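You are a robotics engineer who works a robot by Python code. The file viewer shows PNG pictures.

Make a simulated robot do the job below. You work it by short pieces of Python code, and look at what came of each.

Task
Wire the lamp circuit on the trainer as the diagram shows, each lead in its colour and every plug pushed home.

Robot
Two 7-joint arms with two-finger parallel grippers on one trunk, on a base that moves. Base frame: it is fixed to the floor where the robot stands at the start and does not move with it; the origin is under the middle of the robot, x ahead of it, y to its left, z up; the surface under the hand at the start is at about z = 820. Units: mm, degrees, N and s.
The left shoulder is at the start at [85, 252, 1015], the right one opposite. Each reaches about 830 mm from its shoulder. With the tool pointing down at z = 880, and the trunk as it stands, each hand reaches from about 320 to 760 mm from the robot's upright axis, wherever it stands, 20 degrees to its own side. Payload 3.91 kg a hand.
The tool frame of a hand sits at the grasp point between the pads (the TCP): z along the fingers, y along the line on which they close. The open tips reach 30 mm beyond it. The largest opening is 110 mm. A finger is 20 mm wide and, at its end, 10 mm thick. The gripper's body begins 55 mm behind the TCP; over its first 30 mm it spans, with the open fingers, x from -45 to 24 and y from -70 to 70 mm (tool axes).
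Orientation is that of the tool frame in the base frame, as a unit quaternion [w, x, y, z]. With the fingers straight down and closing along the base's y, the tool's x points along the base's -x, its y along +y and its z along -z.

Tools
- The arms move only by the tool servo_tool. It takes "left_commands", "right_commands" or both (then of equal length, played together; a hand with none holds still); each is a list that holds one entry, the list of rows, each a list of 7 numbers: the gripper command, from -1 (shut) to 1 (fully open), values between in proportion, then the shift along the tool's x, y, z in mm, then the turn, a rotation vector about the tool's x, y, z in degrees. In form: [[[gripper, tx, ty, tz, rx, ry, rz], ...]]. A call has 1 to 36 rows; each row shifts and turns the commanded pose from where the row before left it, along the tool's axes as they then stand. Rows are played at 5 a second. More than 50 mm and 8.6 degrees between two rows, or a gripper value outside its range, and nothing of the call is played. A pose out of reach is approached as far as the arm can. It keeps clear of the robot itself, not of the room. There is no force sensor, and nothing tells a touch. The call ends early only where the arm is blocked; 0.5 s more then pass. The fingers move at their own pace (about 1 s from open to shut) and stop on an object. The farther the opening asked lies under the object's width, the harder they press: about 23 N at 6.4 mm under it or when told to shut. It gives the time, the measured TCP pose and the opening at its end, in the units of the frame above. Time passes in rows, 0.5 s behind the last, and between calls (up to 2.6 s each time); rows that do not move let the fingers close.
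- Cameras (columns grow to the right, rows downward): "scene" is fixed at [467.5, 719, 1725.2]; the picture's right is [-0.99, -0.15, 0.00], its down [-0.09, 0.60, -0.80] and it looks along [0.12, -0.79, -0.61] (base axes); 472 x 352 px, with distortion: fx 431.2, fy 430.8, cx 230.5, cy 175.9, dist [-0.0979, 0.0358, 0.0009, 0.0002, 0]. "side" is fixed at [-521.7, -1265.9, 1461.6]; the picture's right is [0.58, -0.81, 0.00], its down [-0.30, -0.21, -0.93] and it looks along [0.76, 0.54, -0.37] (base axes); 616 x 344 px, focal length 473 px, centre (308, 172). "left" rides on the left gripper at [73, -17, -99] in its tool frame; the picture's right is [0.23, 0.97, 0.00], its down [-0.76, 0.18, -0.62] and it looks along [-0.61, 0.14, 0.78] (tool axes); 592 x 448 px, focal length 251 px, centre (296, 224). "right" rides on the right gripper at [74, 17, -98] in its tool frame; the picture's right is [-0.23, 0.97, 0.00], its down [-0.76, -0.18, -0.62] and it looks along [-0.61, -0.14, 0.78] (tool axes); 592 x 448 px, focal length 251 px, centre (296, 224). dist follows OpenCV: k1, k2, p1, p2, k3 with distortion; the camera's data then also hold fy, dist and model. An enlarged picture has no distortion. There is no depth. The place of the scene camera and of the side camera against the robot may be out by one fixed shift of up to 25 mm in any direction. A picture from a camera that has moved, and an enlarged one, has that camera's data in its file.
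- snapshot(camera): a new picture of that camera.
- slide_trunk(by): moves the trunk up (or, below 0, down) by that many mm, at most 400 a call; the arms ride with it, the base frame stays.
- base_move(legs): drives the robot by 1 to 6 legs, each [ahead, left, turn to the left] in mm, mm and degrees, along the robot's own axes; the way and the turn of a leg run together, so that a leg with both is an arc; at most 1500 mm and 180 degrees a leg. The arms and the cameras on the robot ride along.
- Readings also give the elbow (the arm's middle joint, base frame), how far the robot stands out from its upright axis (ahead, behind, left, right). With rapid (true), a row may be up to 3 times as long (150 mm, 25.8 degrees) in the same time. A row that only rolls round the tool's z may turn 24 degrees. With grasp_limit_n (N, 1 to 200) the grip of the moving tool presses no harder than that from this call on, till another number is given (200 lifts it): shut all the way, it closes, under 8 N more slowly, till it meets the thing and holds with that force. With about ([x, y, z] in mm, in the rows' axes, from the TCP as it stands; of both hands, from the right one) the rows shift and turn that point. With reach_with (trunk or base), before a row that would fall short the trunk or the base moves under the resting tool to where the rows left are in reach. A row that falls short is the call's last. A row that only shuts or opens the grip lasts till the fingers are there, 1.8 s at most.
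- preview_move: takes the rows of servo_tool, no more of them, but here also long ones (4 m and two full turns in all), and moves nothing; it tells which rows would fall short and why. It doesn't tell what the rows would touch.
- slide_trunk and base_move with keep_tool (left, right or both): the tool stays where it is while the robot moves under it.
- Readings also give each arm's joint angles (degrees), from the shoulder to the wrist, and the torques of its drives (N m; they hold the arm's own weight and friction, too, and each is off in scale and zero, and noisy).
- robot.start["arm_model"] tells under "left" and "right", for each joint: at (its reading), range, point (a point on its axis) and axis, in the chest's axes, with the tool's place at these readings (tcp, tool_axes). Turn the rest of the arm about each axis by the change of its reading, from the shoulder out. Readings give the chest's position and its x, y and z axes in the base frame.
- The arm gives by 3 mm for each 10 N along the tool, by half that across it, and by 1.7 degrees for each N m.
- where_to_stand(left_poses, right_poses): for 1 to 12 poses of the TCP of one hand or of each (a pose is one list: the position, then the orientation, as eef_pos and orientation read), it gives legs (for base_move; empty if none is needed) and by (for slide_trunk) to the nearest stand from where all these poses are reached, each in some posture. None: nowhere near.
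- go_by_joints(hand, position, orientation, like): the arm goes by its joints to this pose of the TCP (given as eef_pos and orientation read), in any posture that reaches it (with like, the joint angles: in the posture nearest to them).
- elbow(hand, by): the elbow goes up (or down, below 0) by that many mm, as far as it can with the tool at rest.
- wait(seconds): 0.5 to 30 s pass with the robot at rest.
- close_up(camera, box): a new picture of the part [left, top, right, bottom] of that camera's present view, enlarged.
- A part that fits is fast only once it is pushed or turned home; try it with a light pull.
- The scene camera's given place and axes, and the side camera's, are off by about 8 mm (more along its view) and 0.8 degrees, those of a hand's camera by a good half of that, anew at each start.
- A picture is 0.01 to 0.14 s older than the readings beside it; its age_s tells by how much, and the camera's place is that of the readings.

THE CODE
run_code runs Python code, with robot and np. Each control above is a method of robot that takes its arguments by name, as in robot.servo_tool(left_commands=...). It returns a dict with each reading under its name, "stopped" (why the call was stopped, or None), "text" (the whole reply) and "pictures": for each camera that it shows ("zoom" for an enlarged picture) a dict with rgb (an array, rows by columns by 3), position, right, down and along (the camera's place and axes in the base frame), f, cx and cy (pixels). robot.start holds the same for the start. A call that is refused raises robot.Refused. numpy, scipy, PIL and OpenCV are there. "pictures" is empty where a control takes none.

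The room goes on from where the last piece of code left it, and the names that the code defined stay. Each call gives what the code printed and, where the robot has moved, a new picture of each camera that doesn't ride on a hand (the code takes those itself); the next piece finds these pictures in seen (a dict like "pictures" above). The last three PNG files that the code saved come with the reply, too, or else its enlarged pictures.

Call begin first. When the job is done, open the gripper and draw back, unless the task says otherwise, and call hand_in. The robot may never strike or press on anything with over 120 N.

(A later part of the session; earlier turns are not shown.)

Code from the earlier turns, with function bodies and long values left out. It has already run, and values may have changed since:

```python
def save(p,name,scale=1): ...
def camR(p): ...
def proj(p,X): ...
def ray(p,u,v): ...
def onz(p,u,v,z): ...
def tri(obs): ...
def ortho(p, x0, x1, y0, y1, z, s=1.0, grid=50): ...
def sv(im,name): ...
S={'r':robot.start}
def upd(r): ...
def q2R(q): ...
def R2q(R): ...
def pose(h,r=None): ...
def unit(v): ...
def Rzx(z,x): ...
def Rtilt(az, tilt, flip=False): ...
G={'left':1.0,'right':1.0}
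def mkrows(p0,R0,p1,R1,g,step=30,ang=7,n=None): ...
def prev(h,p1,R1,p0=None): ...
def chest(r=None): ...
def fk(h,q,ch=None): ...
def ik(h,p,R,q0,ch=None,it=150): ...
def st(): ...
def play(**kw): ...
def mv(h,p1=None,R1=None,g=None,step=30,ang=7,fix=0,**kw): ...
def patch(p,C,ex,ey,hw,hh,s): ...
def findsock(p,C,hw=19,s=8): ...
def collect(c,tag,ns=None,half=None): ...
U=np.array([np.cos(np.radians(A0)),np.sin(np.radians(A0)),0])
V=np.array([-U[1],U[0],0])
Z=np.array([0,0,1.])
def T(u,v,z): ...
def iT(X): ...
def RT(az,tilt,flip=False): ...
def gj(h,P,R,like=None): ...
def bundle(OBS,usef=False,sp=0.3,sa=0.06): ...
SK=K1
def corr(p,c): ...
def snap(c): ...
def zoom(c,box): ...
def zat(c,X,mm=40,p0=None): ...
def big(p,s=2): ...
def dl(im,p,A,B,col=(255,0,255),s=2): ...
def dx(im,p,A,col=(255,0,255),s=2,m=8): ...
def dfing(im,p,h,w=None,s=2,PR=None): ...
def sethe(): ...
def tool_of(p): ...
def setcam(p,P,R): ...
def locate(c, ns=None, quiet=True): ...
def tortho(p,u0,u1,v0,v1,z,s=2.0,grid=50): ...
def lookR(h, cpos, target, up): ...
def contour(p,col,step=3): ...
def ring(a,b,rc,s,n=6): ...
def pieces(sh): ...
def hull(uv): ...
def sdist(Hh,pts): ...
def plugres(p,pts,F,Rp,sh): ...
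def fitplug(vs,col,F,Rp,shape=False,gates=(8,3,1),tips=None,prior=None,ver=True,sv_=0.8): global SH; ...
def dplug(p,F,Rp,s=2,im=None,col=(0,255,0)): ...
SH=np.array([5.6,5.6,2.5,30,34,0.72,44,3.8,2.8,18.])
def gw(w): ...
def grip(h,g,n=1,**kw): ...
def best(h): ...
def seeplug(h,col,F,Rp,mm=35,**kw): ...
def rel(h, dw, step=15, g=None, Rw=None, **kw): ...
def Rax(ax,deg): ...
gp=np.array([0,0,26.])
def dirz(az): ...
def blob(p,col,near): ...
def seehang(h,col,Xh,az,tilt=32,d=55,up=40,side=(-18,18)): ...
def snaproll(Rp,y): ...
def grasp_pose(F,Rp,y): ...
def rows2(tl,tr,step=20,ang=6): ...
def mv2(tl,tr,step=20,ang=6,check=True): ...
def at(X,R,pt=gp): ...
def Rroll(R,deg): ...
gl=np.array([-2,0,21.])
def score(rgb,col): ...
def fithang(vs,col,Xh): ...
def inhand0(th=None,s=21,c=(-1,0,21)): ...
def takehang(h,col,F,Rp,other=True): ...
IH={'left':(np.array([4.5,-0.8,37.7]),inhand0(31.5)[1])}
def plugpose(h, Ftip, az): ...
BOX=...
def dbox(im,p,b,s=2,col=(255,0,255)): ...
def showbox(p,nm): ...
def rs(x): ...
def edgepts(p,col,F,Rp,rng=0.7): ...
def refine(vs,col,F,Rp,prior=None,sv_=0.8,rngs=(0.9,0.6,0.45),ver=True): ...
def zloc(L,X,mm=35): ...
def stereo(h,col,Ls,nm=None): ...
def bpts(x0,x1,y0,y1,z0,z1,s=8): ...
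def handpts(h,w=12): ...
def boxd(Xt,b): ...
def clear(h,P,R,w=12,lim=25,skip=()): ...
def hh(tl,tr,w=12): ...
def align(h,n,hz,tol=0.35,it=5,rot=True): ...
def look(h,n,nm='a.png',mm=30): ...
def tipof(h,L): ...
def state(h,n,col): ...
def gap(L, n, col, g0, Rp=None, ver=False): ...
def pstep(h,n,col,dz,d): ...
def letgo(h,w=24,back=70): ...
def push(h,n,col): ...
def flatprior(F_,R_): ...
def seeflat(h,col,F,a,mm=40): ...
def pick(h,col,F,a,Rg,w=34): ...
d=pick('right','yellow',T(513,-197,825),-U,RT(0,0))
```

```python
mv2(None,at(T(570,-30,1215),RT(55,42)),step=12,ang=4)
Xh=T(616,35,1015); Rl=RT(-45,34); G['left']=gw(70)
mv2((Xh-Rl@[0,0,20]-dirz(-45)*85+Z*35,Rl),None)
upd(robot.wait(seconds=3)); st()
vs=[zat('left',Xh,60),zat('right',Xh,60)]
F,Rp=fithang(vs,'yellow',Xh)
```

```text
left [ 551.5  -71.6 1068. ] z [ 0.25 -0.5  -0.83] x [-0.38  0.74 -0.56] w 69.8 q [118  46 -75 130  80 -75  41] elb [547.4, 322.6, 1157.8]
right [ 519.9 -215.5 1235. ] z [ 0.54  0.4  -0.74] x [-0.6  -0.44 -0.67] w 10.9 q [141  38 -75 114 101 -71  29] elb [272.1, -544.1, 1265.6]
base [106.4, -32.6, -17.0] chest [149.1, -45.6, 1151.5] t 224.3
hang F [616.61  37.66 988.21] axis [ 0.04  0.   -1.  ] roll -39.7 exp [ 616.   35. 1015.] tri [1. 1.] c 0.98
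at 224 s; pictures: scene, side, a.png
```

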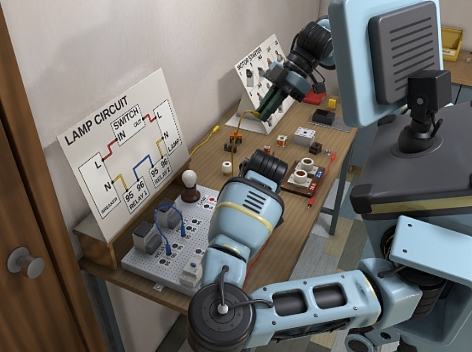

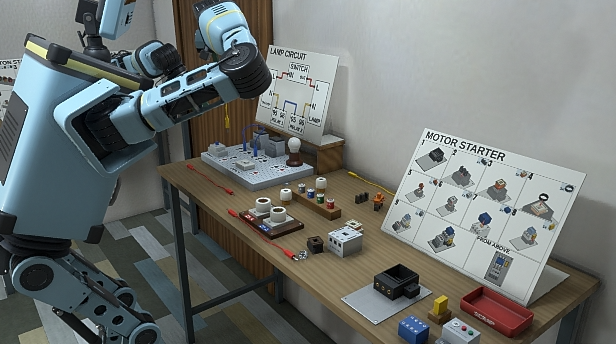

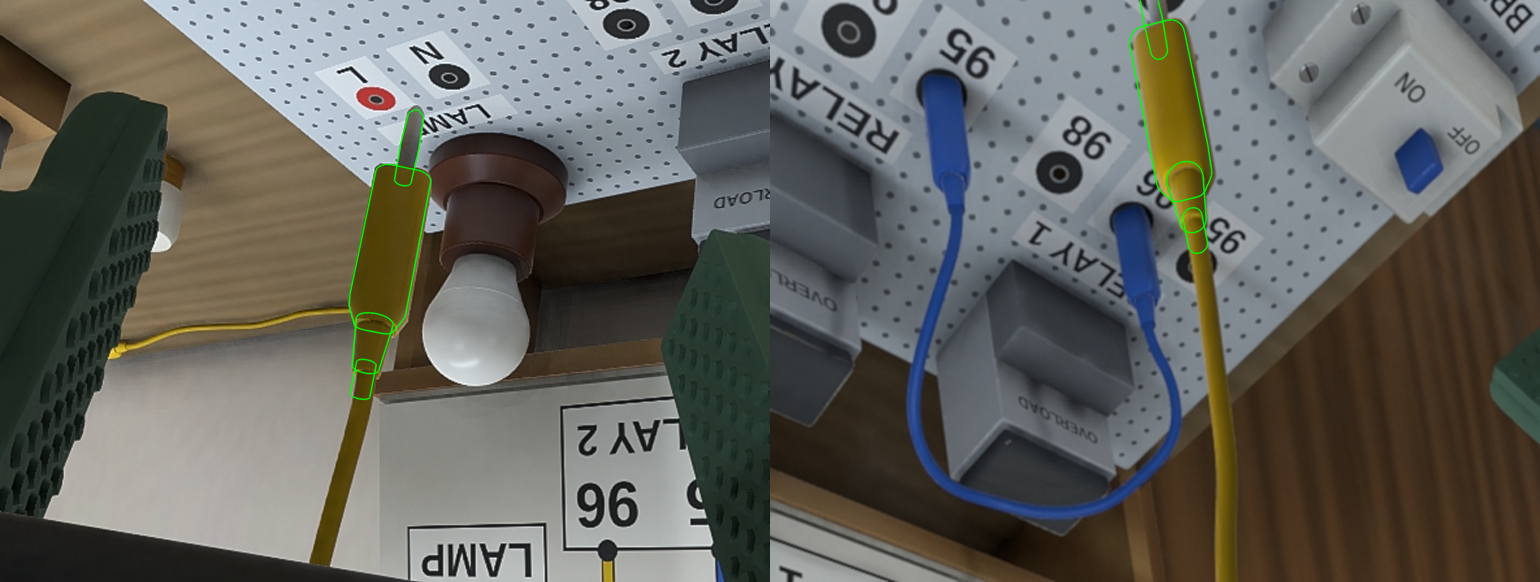

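```python
TH=35.
tl=grasp_pose(F,Rp,pose('left')[1][:,1]); print(hh(tl,pose('right'),44),clear('left',*tl,44))
takehang('left','yellow',F,Rp)
```

```text
75 []
fit n [202, 65] med [0.089, 0.172] off [[1.1, -2.9, -0.2], [-1.1, 2.9, 0.3]]
F in tool [ 5.5  -2.68 44.9 ] [ 0.61 -0.01  0.8 ] want [11.05  0.   38.2 ] moved [-1.6  -0.27  0.36]
fit n [203, 45] med [0.1, 0.14] off [[1.1, -2.4, -0.2], [-1.1, 2.4, 0.2]]
F in tool [10.92 -0.15 37.01] [ 0.6  -0.02  0.8 ] want [11.05  0.   38.2 ] moved [-0.23  0.18 -0.16]
width 11.4
fit n [116, 0] med [0.138] off [[0.0, 0.0, -0.0], [0.0, 0.0, 0.0]]
held [10.73  0.32 41.57] [ 0.81 -0.05  0.58] 54.15744617457822
at 228 s; pictures: scene, side, a.png, b.png
```

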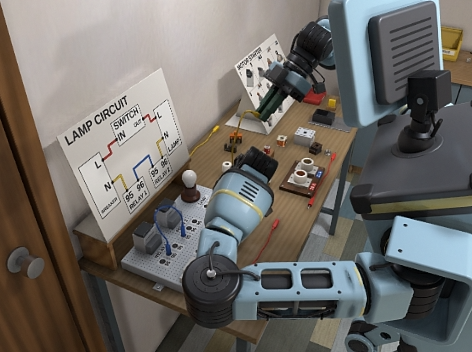

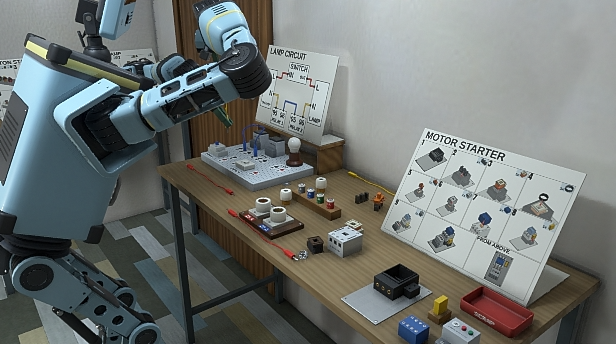

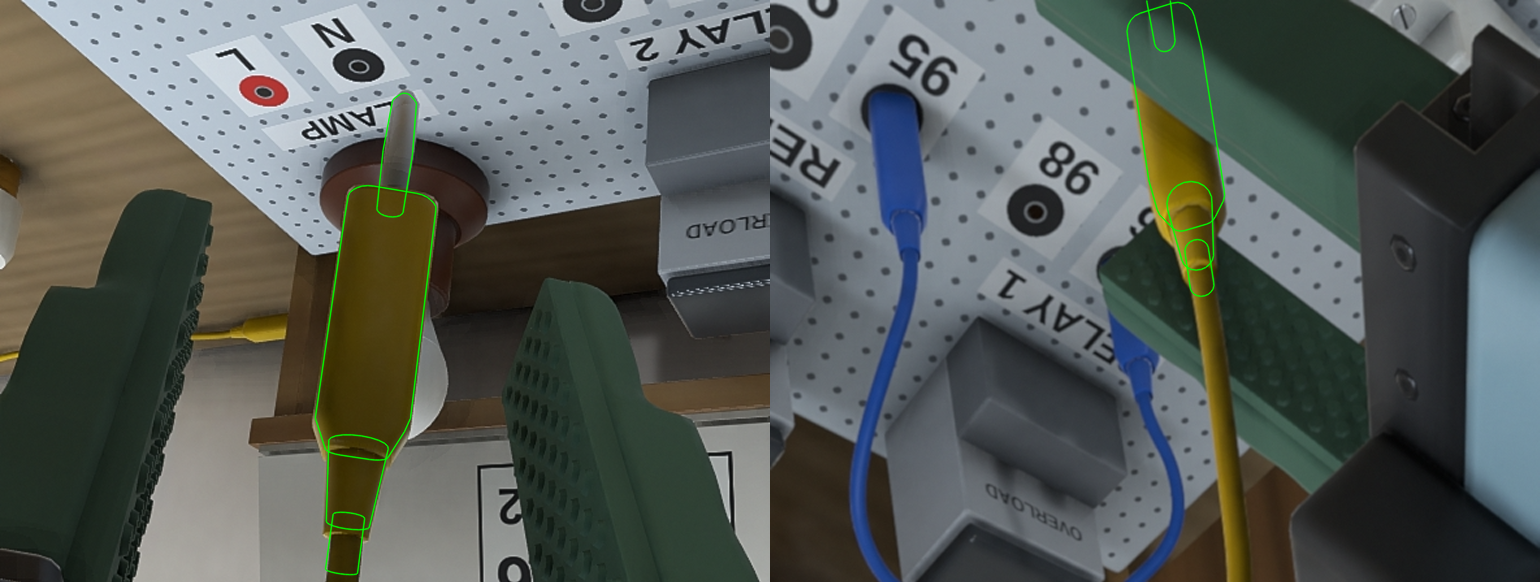

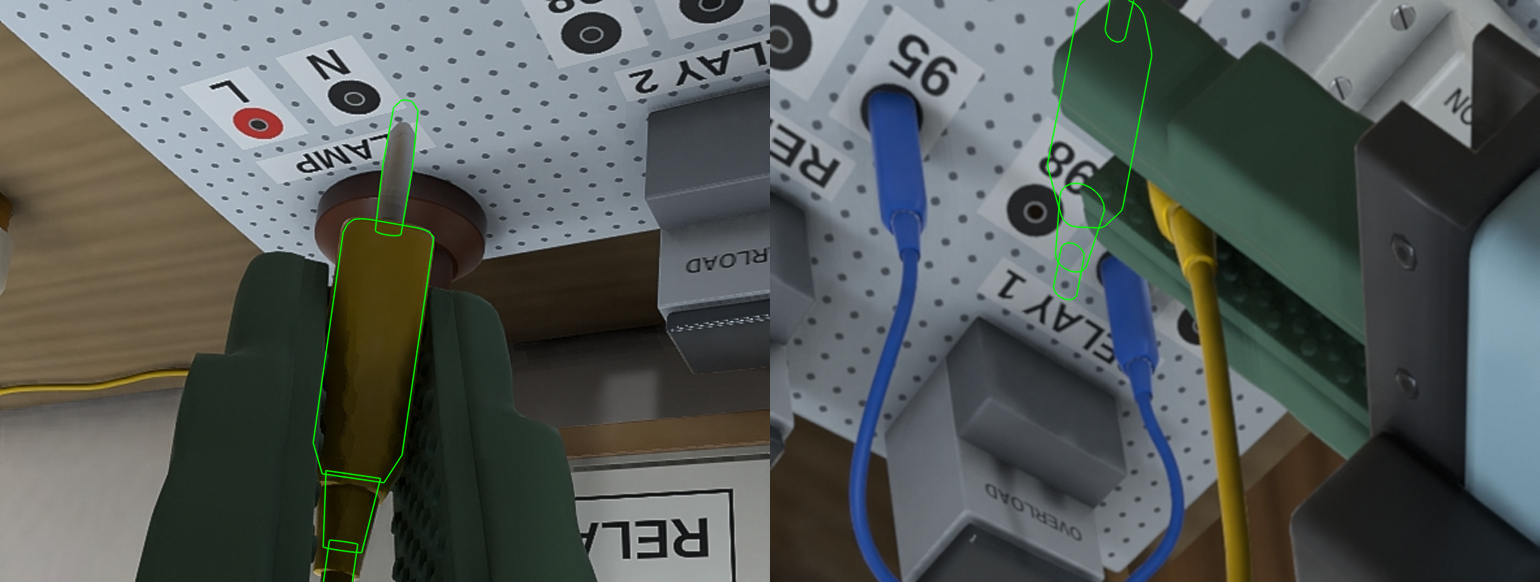

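```python
def takehang(h,col,F,Rp,other=True):
    o='left' if h=='right' else 'right'
    Pg,Rg=grasp_pose(F,Rp,pose(h)[1][:,1]); back=-unit(Rg[:,2]*[1,1,0]); G[h]=gw(44)
    dd=hh(*(((Pg,Rg),pose('right')) if h=='left' else (pose('left'),(Pg,Rg))),30); print('hands',dd,clear(h,Pg,Rg,44),'z',iT(Rg[:,2]))
    if dd<22: raise RuntimeError('hands close')
    mv2(*((None,(Pg+back*30+Z*4,Rg)) if h=='right' else ((Pg+back*30+Z*4,Rg),None)),step=15)
    P,R=best(h); rel(h,Pg+back*5-P,step=8); a0=Rp[:,2].copy()
    for it in range(2):
        Xh=F-Rp[:,2]*13; vs=[zat(h,Xh,38)]; pri=lambda F_,R_:(R_[:,2]-a0)*30
        F2,R2=fitplug(vs,col,F,Rp,gates=(5,2,1),prior=pri,ver=False); F2,R2=refine(vs,col,F2,R2,prior=pri); P,R=tool_of(vs[0]); Ft=R.T@(F2-P)
        print('F in tool',Ft,R.T@R2[:,2],'want',inhand0()[0],'moved',iT(F2-F))
        d=Ft-inhand0()[0]; im=dplug(vs[0],F2,R2,1.3)
        if np.linalg.norm(d)>15: sv(im,'a.png'); raise RuntimeError('far')
        F,Rp=F2,R2
        if np.linalg.norm(d)<2 or it==1: break
        rel(h,R@d,step=5)
    grip(h,-1); print('width',S['r'][h+'_gripper_width'])
    IH[h]=(Ft*[1,0,1]+[0,-0.6,0],inhand0()[1]); z=zat(h,Xh,38); P,R=tool_of(z)
    sv(np.hstack([im,dplug(z,P+R@IH[h][0],R@IH[h][1],1.3)]),'a.png')
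IH['left']=(np.array([11,-0.6,37.3]),inhand0()[1])
mv2(at(T(600,75,1040),RT(-55,33),gl),at(T(600,-40,1170),RT(65,55)))
mv2(at(T(600,70,1110),RT(-65,33),gl),at(T(620,-40,1100),RT(72,68)))
mv2(at(T(600,70,1185),RT(-65,33),gl),at(T(612,8,1045),RT(72,68))); st(); print(hh(pose('left'),pose('right')))
save(snap('left'),'b.png',2)
grip('right',gw(70))
P,R=pose('right'); rel('right',-R[:,2]*70,step=20)
upd(robot.wait(seconds=3))
Xh=T(600,17,1015)
vs=[zat('right',Xh,55),zat('left',Xh,60)]
F,Rp=fithang(vs,'yellow',Xh)
```

```text
left [ 589.6 -106.  1202.8] z [ 0.07 -0.54 -0.84] x [-0.1   0.83 -0.54] w 11.4 q [127  35 -66 104 103 -84   8] elb [556.7, 266.2, 1217.4]
right [ 569.7 -201.5 1055.3] z [ 0.54  0.75 -0.38] x [-0.22 -0.31 -0.93] w 10.9 q [104  46 -80 118  85 -28  -1] elb [264.7, -575.5, 1098.8]
base [106.4, -32.6, -17.0] chest [147.2, -45.7, 1156.2] t 232.3
116
hang F [ 581.51   27.18 1001.19] axis [-0.09  0.25 -0.97] roll 17.6 exp [ 600.   17. 1015.] tri [0.9 0.9] c 0.92
at 238 s; pictures: scene, side, b.png, a.png
```

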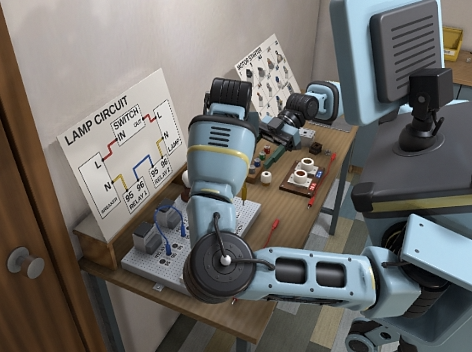

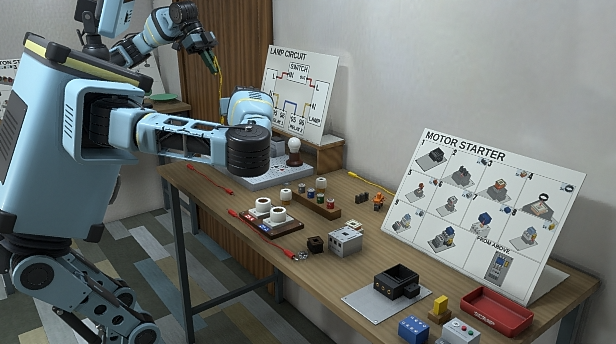

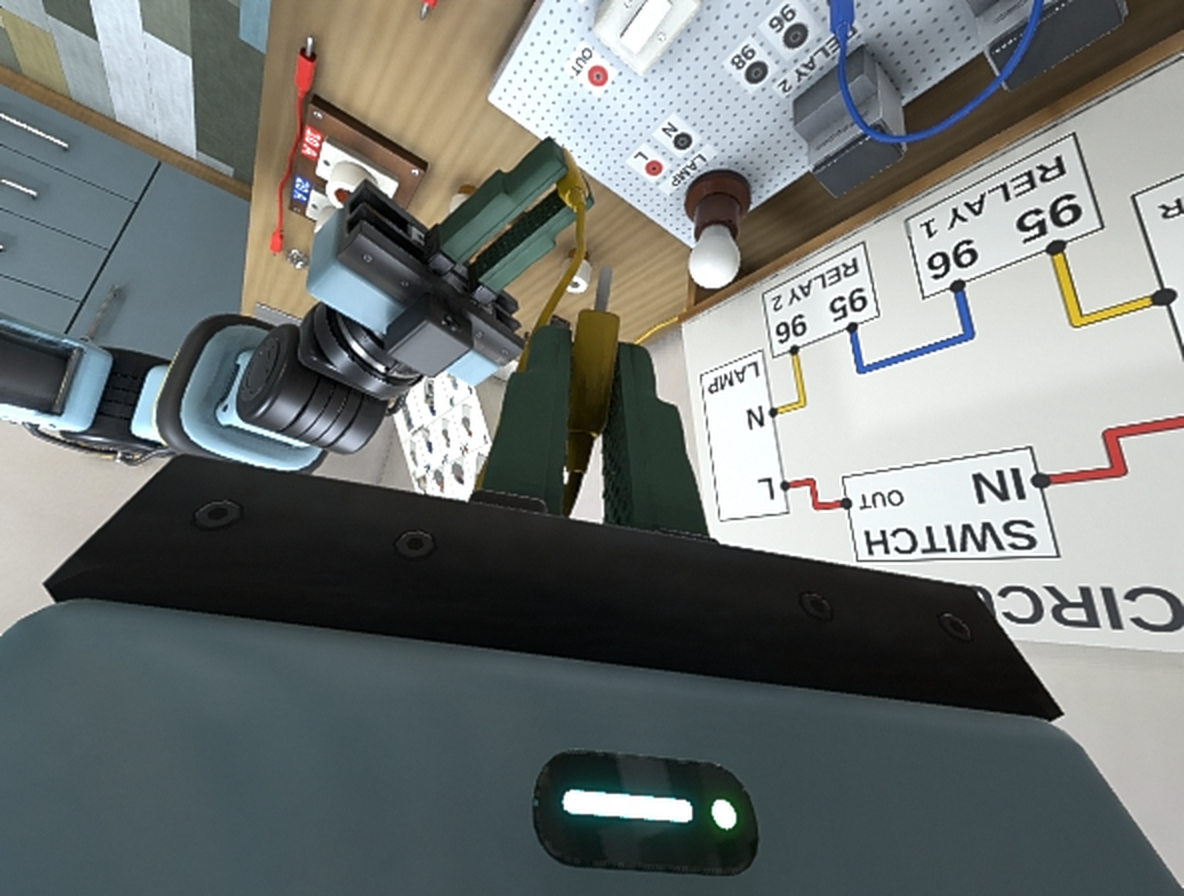

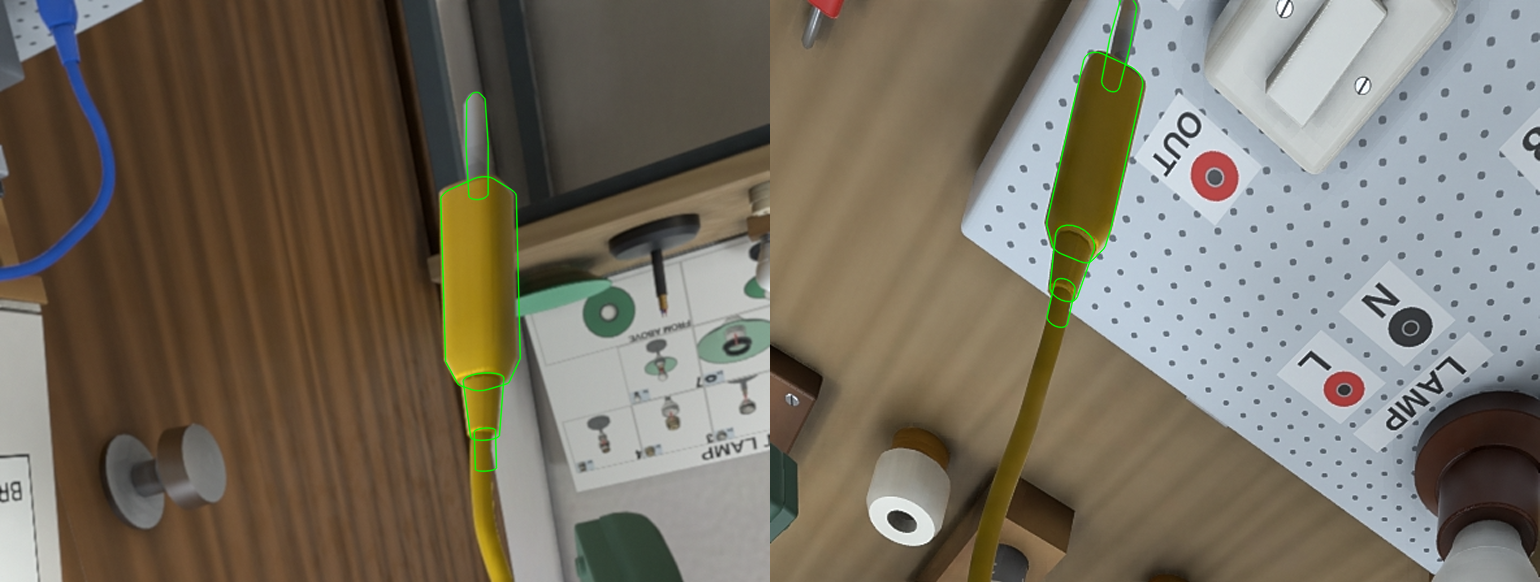

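```python
mv2(at(T(610,75,1185),RT(-88,33),gl),(pose('right')[0]-V*15+Z*15,RT(80,50)),ang=3,step=10)
upd(robot.wait(seconds=3))
Xh=T(575,30,1017)
vs=[zat('right',Xh,55),zat('left',Xh,60)]
F,Rp=fithang(vs,'yellow',Xh)
tr=grasp_pose(F,Rp,RT(70,30)[:,1]); print(iT(tr[1][:,2]),iT(tr[1][:,1]),hh(pose('left'),tr,44),ik('right',*tr,S['r']['right_joint angles'])[:3])
```

```text
hang F [581.03  46.41 997.25] axis [ 0.02  0.23 -0.97] roll -8.4 exp [ 575.   30. 1017.] tri [0.5 0.5] c 0.81
[ 0.1   0.74 -0.66] [-0.99  0.15  0.01] 93 (array([ 93.49,  29.61, -61.78, 112.3 ,  82.37, -63.91,  -5.29]), np.float64(3.228085657724633e-13), np.float64(2.0978151249487035e-14))
at 243 s; pictures: scene, side, a.png
```

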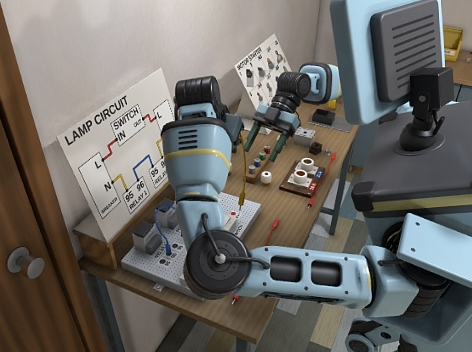

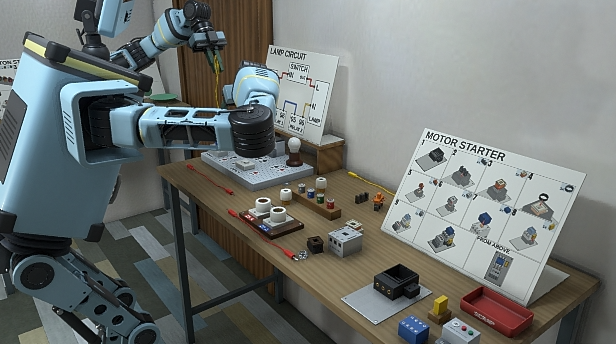

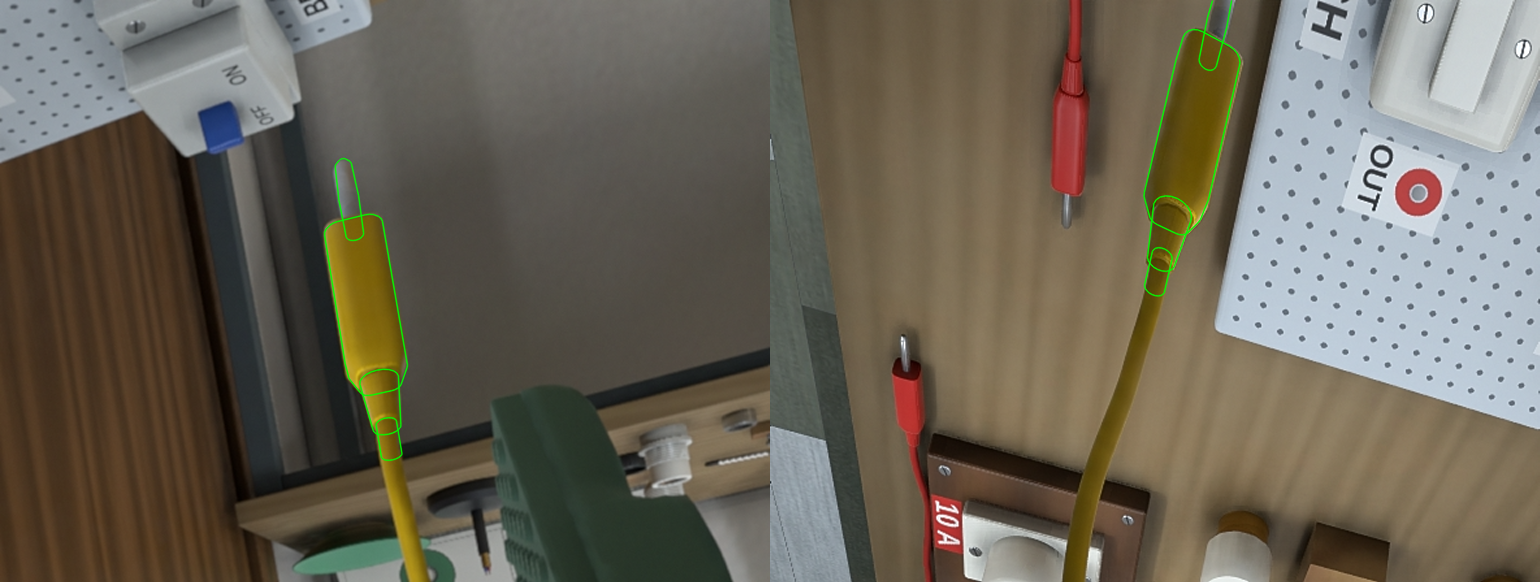

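```python
back=-unit(tr[1][:,2]*[1,1,0]); mv2(None,(tr[0]+back*70+Z*10,tr[1]))
takehang('right','yellow',F,Rp)
```

```text
hands 94 [] z [ 0.1   0.74 -0.66]
refine n [[(0, 142), (1, 32), (3, 33)]] med 0.064 off [[0.0, 0.0, -0.0]]
F in tool [ 7.02 -1.2  41.83] [0.57 0.   0.82] want [11.05  0.   38.2 ] moved [0.61 0.24 0.21]
refine n [[(0, 131), (1, 31), (3, 45)]] med 0.063 off [[0.0, 0.0, -0.0]]
F in tool [12.04  1.15 35.26] [0.57 0.   0.82] want [11.05  0.   38.2 ] moved [-1.25 -2.9   0.48]
width 11.0
at 248 s; pictures: scene, side, a.png
```

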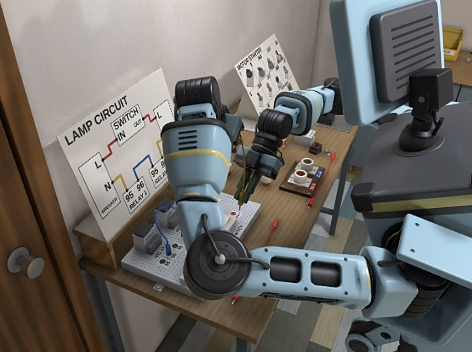

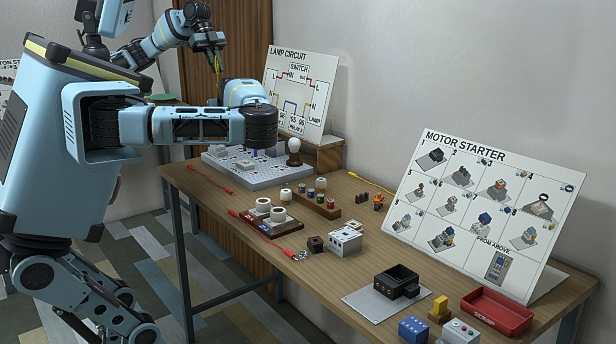

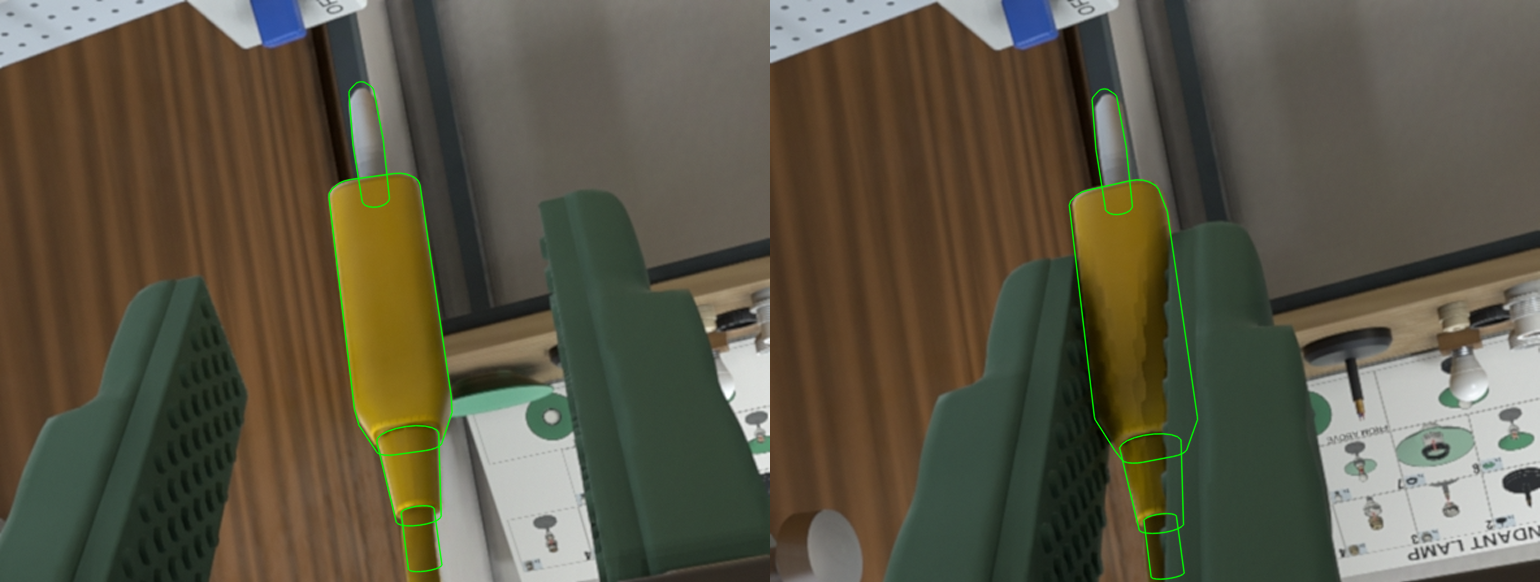

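```python
BOX['c_R2_95']=(738,760,72,86,895,950); BOX['c_R1_96']=(735,760,152,170,895,950)
def opts(h,n,azs,w=20):
    for az in azs:
        t=plugpose(h,SK[n]-Z*18,az); q=ik(h,*t,S['r'][h+'_joint angles']); print(h,n,az,clear(h,*t,w,lim=18,skip=('board',)),q[0].round(0),round(q[1]))
opts('left','R2_96',(-45,-30,-15,0,15)); opts('right','LN',(0,15,30,45))
mv2(plugpose('left',T(610,120,1080),-60),plugpose('right',T(590,10,975),65))
mv2(plugpose('left',T(640,95,970),-40),plugpose('right',T(640,-10,960),40))
mv2(plugpose('left',T(670,60,920),-35),plugpose('right',T(675,-45,920),40))
Ls={h:locate(h,quiet=False) for h in('left','right')}
stereo('left','yellow',Ls,'a.png'); stereo('right','yellow',Ls,'b.png')
```

```text
left R2_96 -45 [('fing', 'r2lo', 15), ('fing', 'p_R2_95', -6), ('fing', 'c_R2_95', -6), ('body', 'c_R2_95', -3), ('body', 'c_R1_96', 0)] [ 88.  23. -66.  85.  58. -65.   9.] 0
left R2_96 -30 [('fing', 'r2lo', 17), ('fing', 'p_R2_95', -6), ('fing', 'c_R2_95', -6), ('body', 'c_R2_95', 1), ('body', 'c_R1_96', 16)] [ 89.  22. -69.  89.  47. -68.  31.] 0
left R2_96 -15 [('fing', 'p_R2_95', -4), ('fing', 'c_R2_95', -2), ('body', 'c_R2_95', 6)] [ 90.  19. -71.  89.  39. -75.  50.] 0
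left R2_96 0 [('fing', 'p_R2_95', -3), ('fing', 'c_R2_95', 2), ('body', 'c_R2_95', 10)] [ 91.  15. -74.  87.  34. -83.  66.] 0
left R2_96 15 [('fing', 'p_R2_95', 1), ('fing', 'c_R2_95', 8), ('body', 'c_R2_95', 14)] [ 93.  10. -76.  82.  31. -90.  80.] 0
right LN 0 [] [ 90.  19. -73.  90.  34. -83.  66.] 0
right LN 15 [] [ 89.  23. -70.  92.  39. -75.  50.] 0
right LN 30 [('fing', 'lamp', 16)] [ 88.  26. -68.  91.  47. -68.  31.] 0
right LN 45 [('fing', 'lamp', 15), ('body', 'lamp', 16)] [ 87.  27. -65.  88.  58. -64.   9.] 0
loc left ['BN', 'IN', 'OUT', 'LL', 'LN', 'R1_95', 'R1_98', 'R2_96', 'R2_98'] [ 0.95 -0.31  1.44 -0.03 -0.06 -0.14] 0.011291502525663601
loc right ['BL', 'BN', 'IN', 'OUT', 'LL', 'LN', 'R1_95', 'R1_98', 'R2_96', 'R2_98'] [-0.06  1.11  0.01 -0.11 -0.08  0.09] 0.01329807228961715
refine n [[(0, 47), (1, 21), (3, 42)], [(3, 20)]] med 0.083 off [[-0.01, 0.01, -0.0], [0.01, -0.01, 0.0]]
left F [10.83 -0.16 37.18] axis [0.51 0.   0.86] 30.36 tip [19.82 -0.15 52.54]
refine n [[(0, 53), (1, 15), (3, 45)], [(0, 35), (1, 11), (3, 59)]] med 0.075 off [[0.01, -0.0, 0.02], [-0.01, 0.0, -0.02]]
right F [11.06 -0.54 36.77] axis [0.54 0.   0.84] 32.46 tip [20.62 -0.45 51.79]
at 253 s; pictures: scene, side, a.png, b.png
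```

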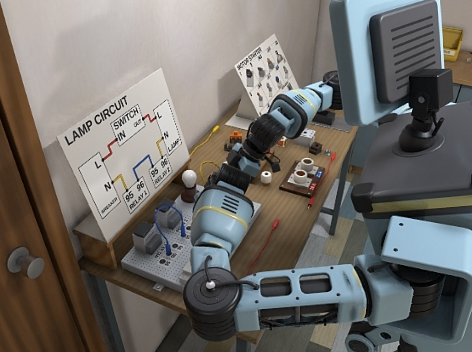

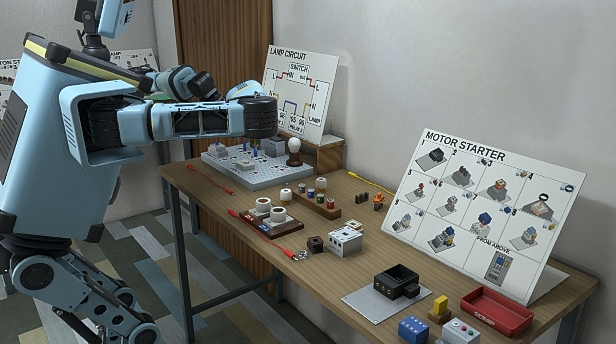

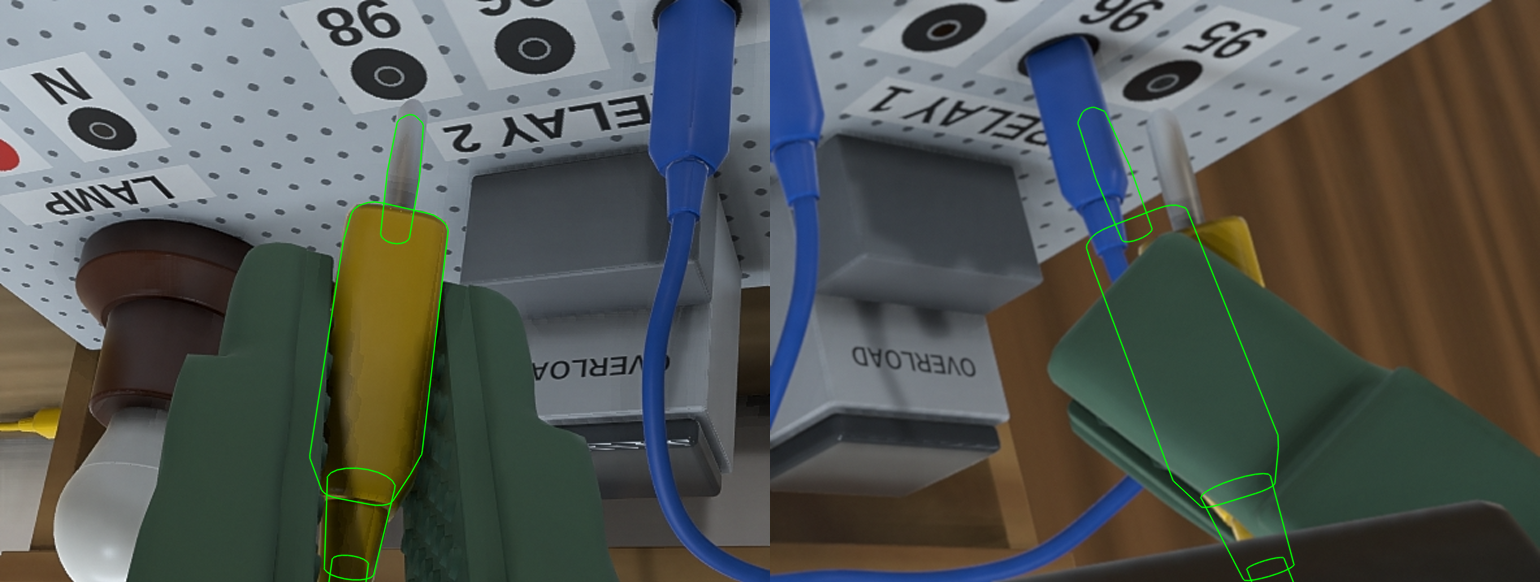

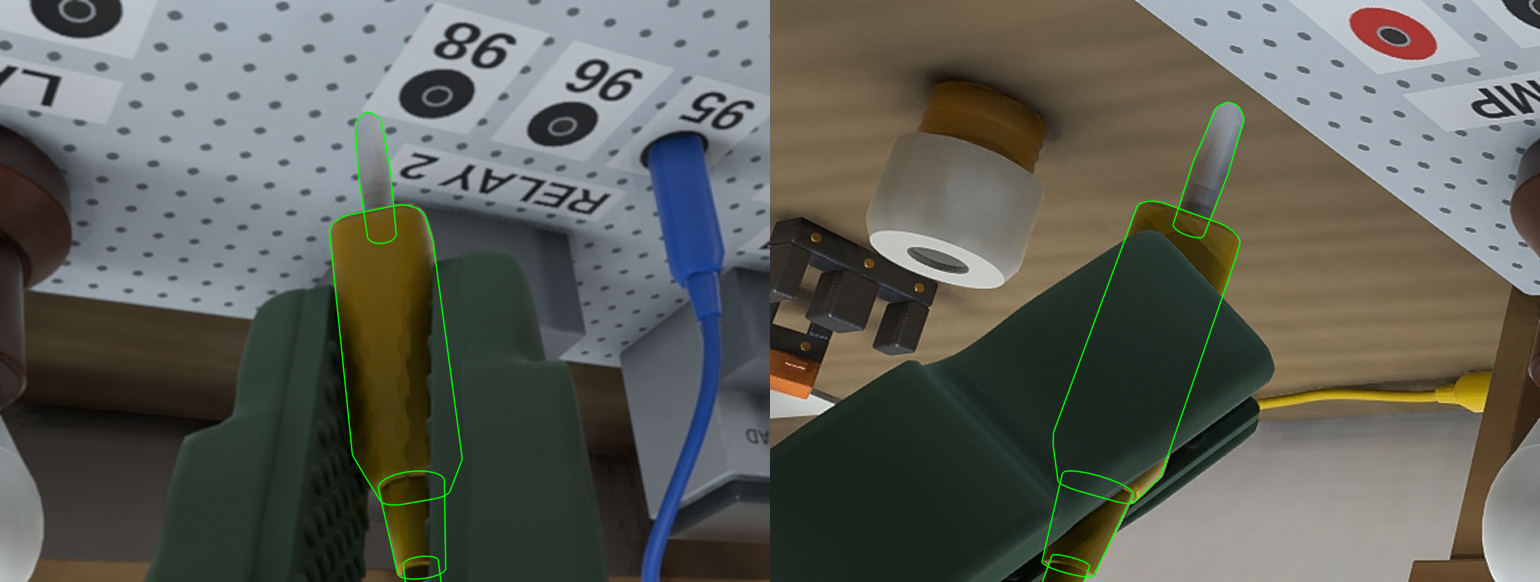

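```python
def stereo(h,col,Ls,nm=None,clicks=None,vs=None):
    o='left' if h=='right' else 'right'
    P,R=tool_of(Ls[h]); F,Rp=P+R@IH[h][0],R@IH[h][1]
    vs=vs or [zloc(Ls[h],F-Rp[:,2]*8),zloc(Ls[o],F-Rp[:,2]*8)]; S['vs_'+h]=vs
    pri=lambda F_,R_:np.r_[(R.T@R_[:,2])[1]*20,(R.T@R_[:,0])[1]*10,((R.T@R_[:,2])[0]-np.sin(np.radians(TH)))*4]
    if clicks:
        X,e=tri([(vs[0],clicks[0]/1.3,clicks[1]/1.3),(vs[1],(clicks[2]-770)/1.3,clicks[3]/1.3)]); print('tip tri',e,R.T@(X-P))
        Rp=R@inhand0()[1]; F=X-Rp[:,2]*(SH[9]-0.3)
        for v in vs: v['off']=np.zeros(3)
        F,Rp=refine(vs,col,F,Rp,prior=pri,rngs=(1.5,0.9,0.6,0.45))
    else:
        F,Rp=fitplug(vs,col,F,Rp,gates=(8,3,1.5),prior=pri,ver=False); F,Rp=refine(vs,col,F,Rp,prior=pri)
    IH[h]=(R.T@(F+vs[0]['off']-P),R.T@Rp); a=IH[h][1][:,2]
    print(h,'F',IH[h][0],'axis',a,round(np.degrees(np.arcsin(a[0])),2),'tip',IH[h][0]+a*SH[9],'finger over face',round((IH[h][0]-[10,0,30])@a,1))
    if nm: sv(np.hstack([dplug(v,F,Rp,1.3) for v in vs]),nm)
P,R=tool_of(Ls['left']); F=P+R@np.array([11,-0.6,37.3]); a=R@inhand0()[1][:,2]
vs=[zloc(Ls['left'],F-a*8),zloc(Ls['right'],F-a*8)]
stereo('left','yellow',Ls,'a.png',clicks=(411,101,1158,110),vs=vs)
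```

```text
tip tri [0.1104827883946032, 0.11048278839447648] [24.18 -1.41 45.59]
refine n [[(0, 44), (1, 10), (3, 52)], [(0, 21), (3, 49)]] med 0.067 off [[-0.0, -0.0, -0.0], [0.0, 0.0, 0.0]]
left F [13.58 -0.9  31.15] axis [ 0.59 -0.    0.81] 36.12 tip [24.07 -0.97 45.53] finger over face 3.0
at 253 s; pictures: a.png
```

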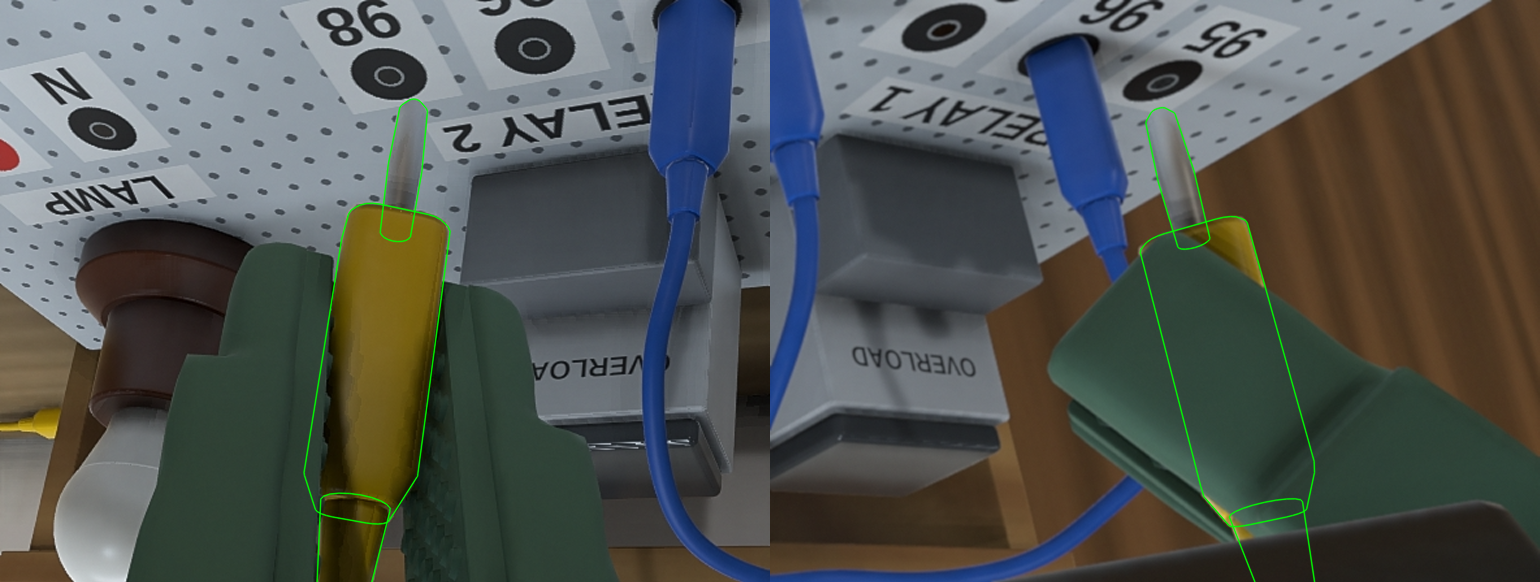

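```python
opts('left','R2_96',(10,20,30),w=19)
def hover(h,n,az,hz=60):
    t=plugpose(h,SK[n]-Z*18,az); o=pose('left' if h=='right' else 'right'); dd=hh(*((t,o) if h=='left' else (o,t))); print('hands',dd,clear(h,*t,12,lim=12,skip=('board',)))
    if dd<18: raise RuntimeError('close')
    for z_,stp in((hz,20),(13,12)):
        t=plugpose(h,SK[n]+Z*z_,az); mv2(*((t,None) if h=='left' else (None,t)),step=stp)
    align(h,n,8,tol=0.9); align(h,n,2.8); look(h,n)
mv2(plugpose('left',T(672,60,925),-35),None)
hover('right','LN',25)
```

```text
left R2_96 10 [('fing', 'r2lo', 18), ('fing', 'p_R2_95', -3), ('fing', 'c_R2_95', 4), ('body', 'c_R2_95', 8)] [ 91.  11. -74.  83.  29. -88.  74.] 0
left R2_96 20 [('fing', 'r2lo', 15), ('fing', 'p_R2_95', -1), ('fing', 'c_R2_95', 7), ('body', 'c_R2_95', 11)] [ 92.   8. -75.  79.  28. -92.  83.] 0
left R2_96 30 [('fing', 'r2lo', 14), ('fing', 'p_R2_95', -1), ('fing', 'c_R2_95', 10), ('body', 'c_R2_95', 15)] [ 93.   4. -75.  73.  28. -97.  90.] 0
hands 44 []
 tip err [-0.77 -0.14 -4.73] tilt 0.16 n 5 0.006
 tip err [ 0.06 -0.16  0.25] tilt 0.14 n 5 0.009
 tip err [ 0.06 -0.16 -4.95] tilt 0.14 n 5 0.01
 tip err [-0.47  0.73 -0.03] tilt 0.2 n 4 0.006
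 tip err [ 0.1  -0.45 -0.08] tilt 0.22 n 4 0.007
 tip err [ 0.17 -0.48 -0.03] tilt 0.22 n 4 0.006
 tip err [-0.28  0.41 -0.04] tilt 0.24 n 4 0.005
at 258 s; pictures: scene, side, a.png
```

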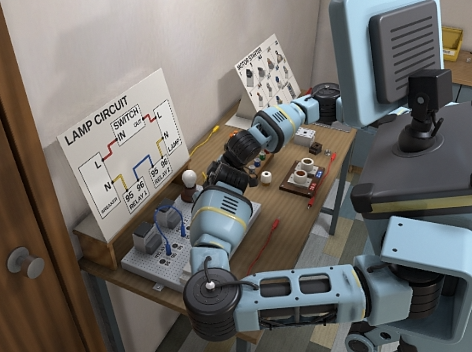

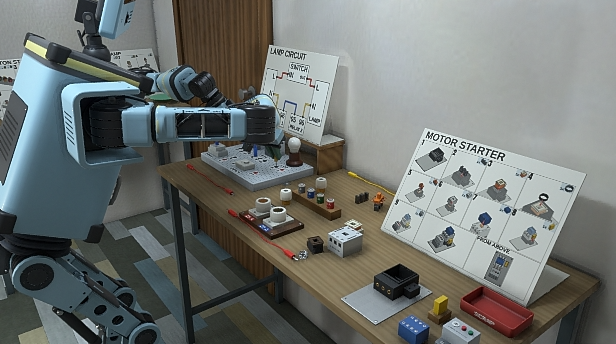

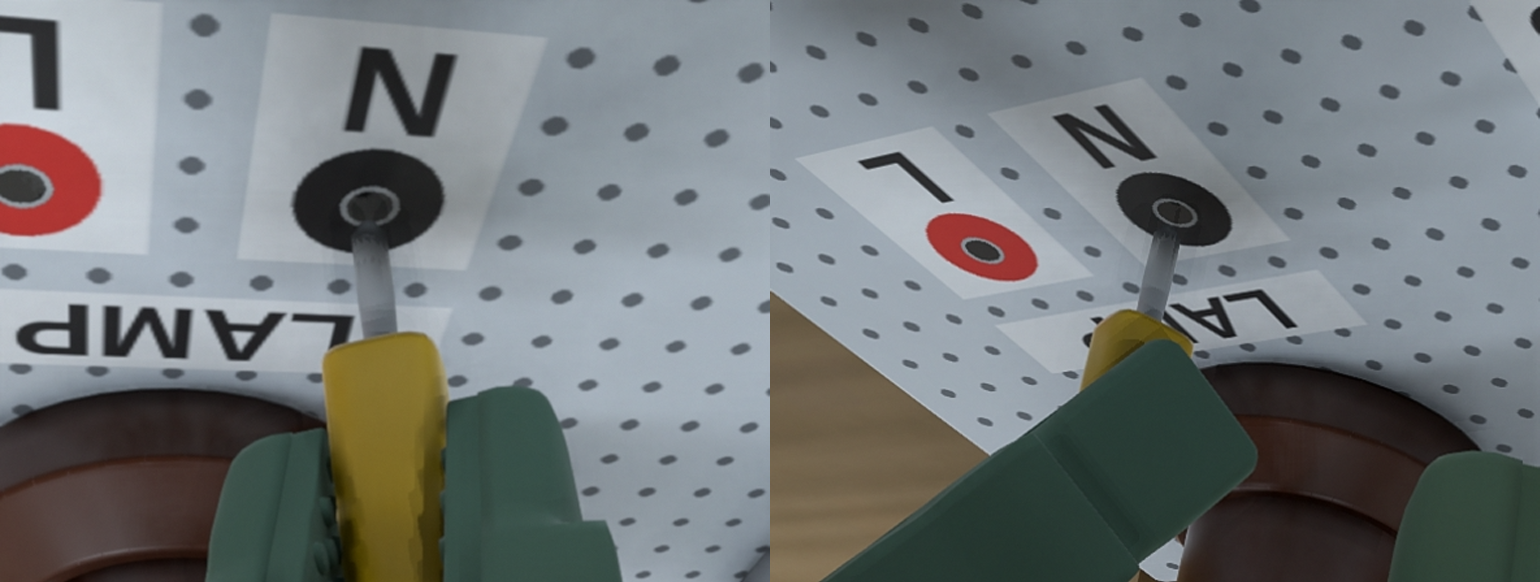

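```python
push('right','LN','yellow')
```

```text
hand says tip at [ 0.28 -0.41  2.84] axis [-0.  0. -1.] n 4 tq [19.6, 0.8, 8.9, 0.23]
 hand says tip at [ 0.15  0.06 -3.74] axis [-0. -0. -1.] n 4 tq [20.24, 0.06, 8.78, 0.85]
 hand says tip at [ 0.15  0.1  -6.62] axis [-0.  0. -1.] n 4 tq [17.68, 0.19, 6.95, 0.85]
 hand says tip at [  0.09   0.05 -11.51] axis [-0.  0. -1.] n 4 tq [17.45, -0.06, 7.09, 0.77]
 hand says tip at [  0.17   0.08 -12.91] axis [ 0.  0. -1.] n 4 tq [14.91, 0.22, 5.52, 0.89]
 hand says tip at [  0.15   0.06 -13.75] axis [ 0.01  0.   -1.  ] n 4 tq [12.95, 0.19, 4.37, 0.53]
 hand says tip at [  0.16   0.08 -17.97] axis [ 0.  0. -1.] n 5 tq [14.36, -0.47, 4.54, 0.6]
 hand says tip at [  0.17   0.09 -17.97] axis [ 0.  0. -1.] n 5 tq [10.89, 0.8, 2.88, -0.13]
 bottomed -17.97 lag 9.2
 hand says tip at [  0.1    0.06 -17.92] axis [-0.  0. -1.] n 5 tq [21.17, 0.09, 9.49, 0.63]
 light pull moved 0.05
at 264 s; pictures: scene, side, b.png
```

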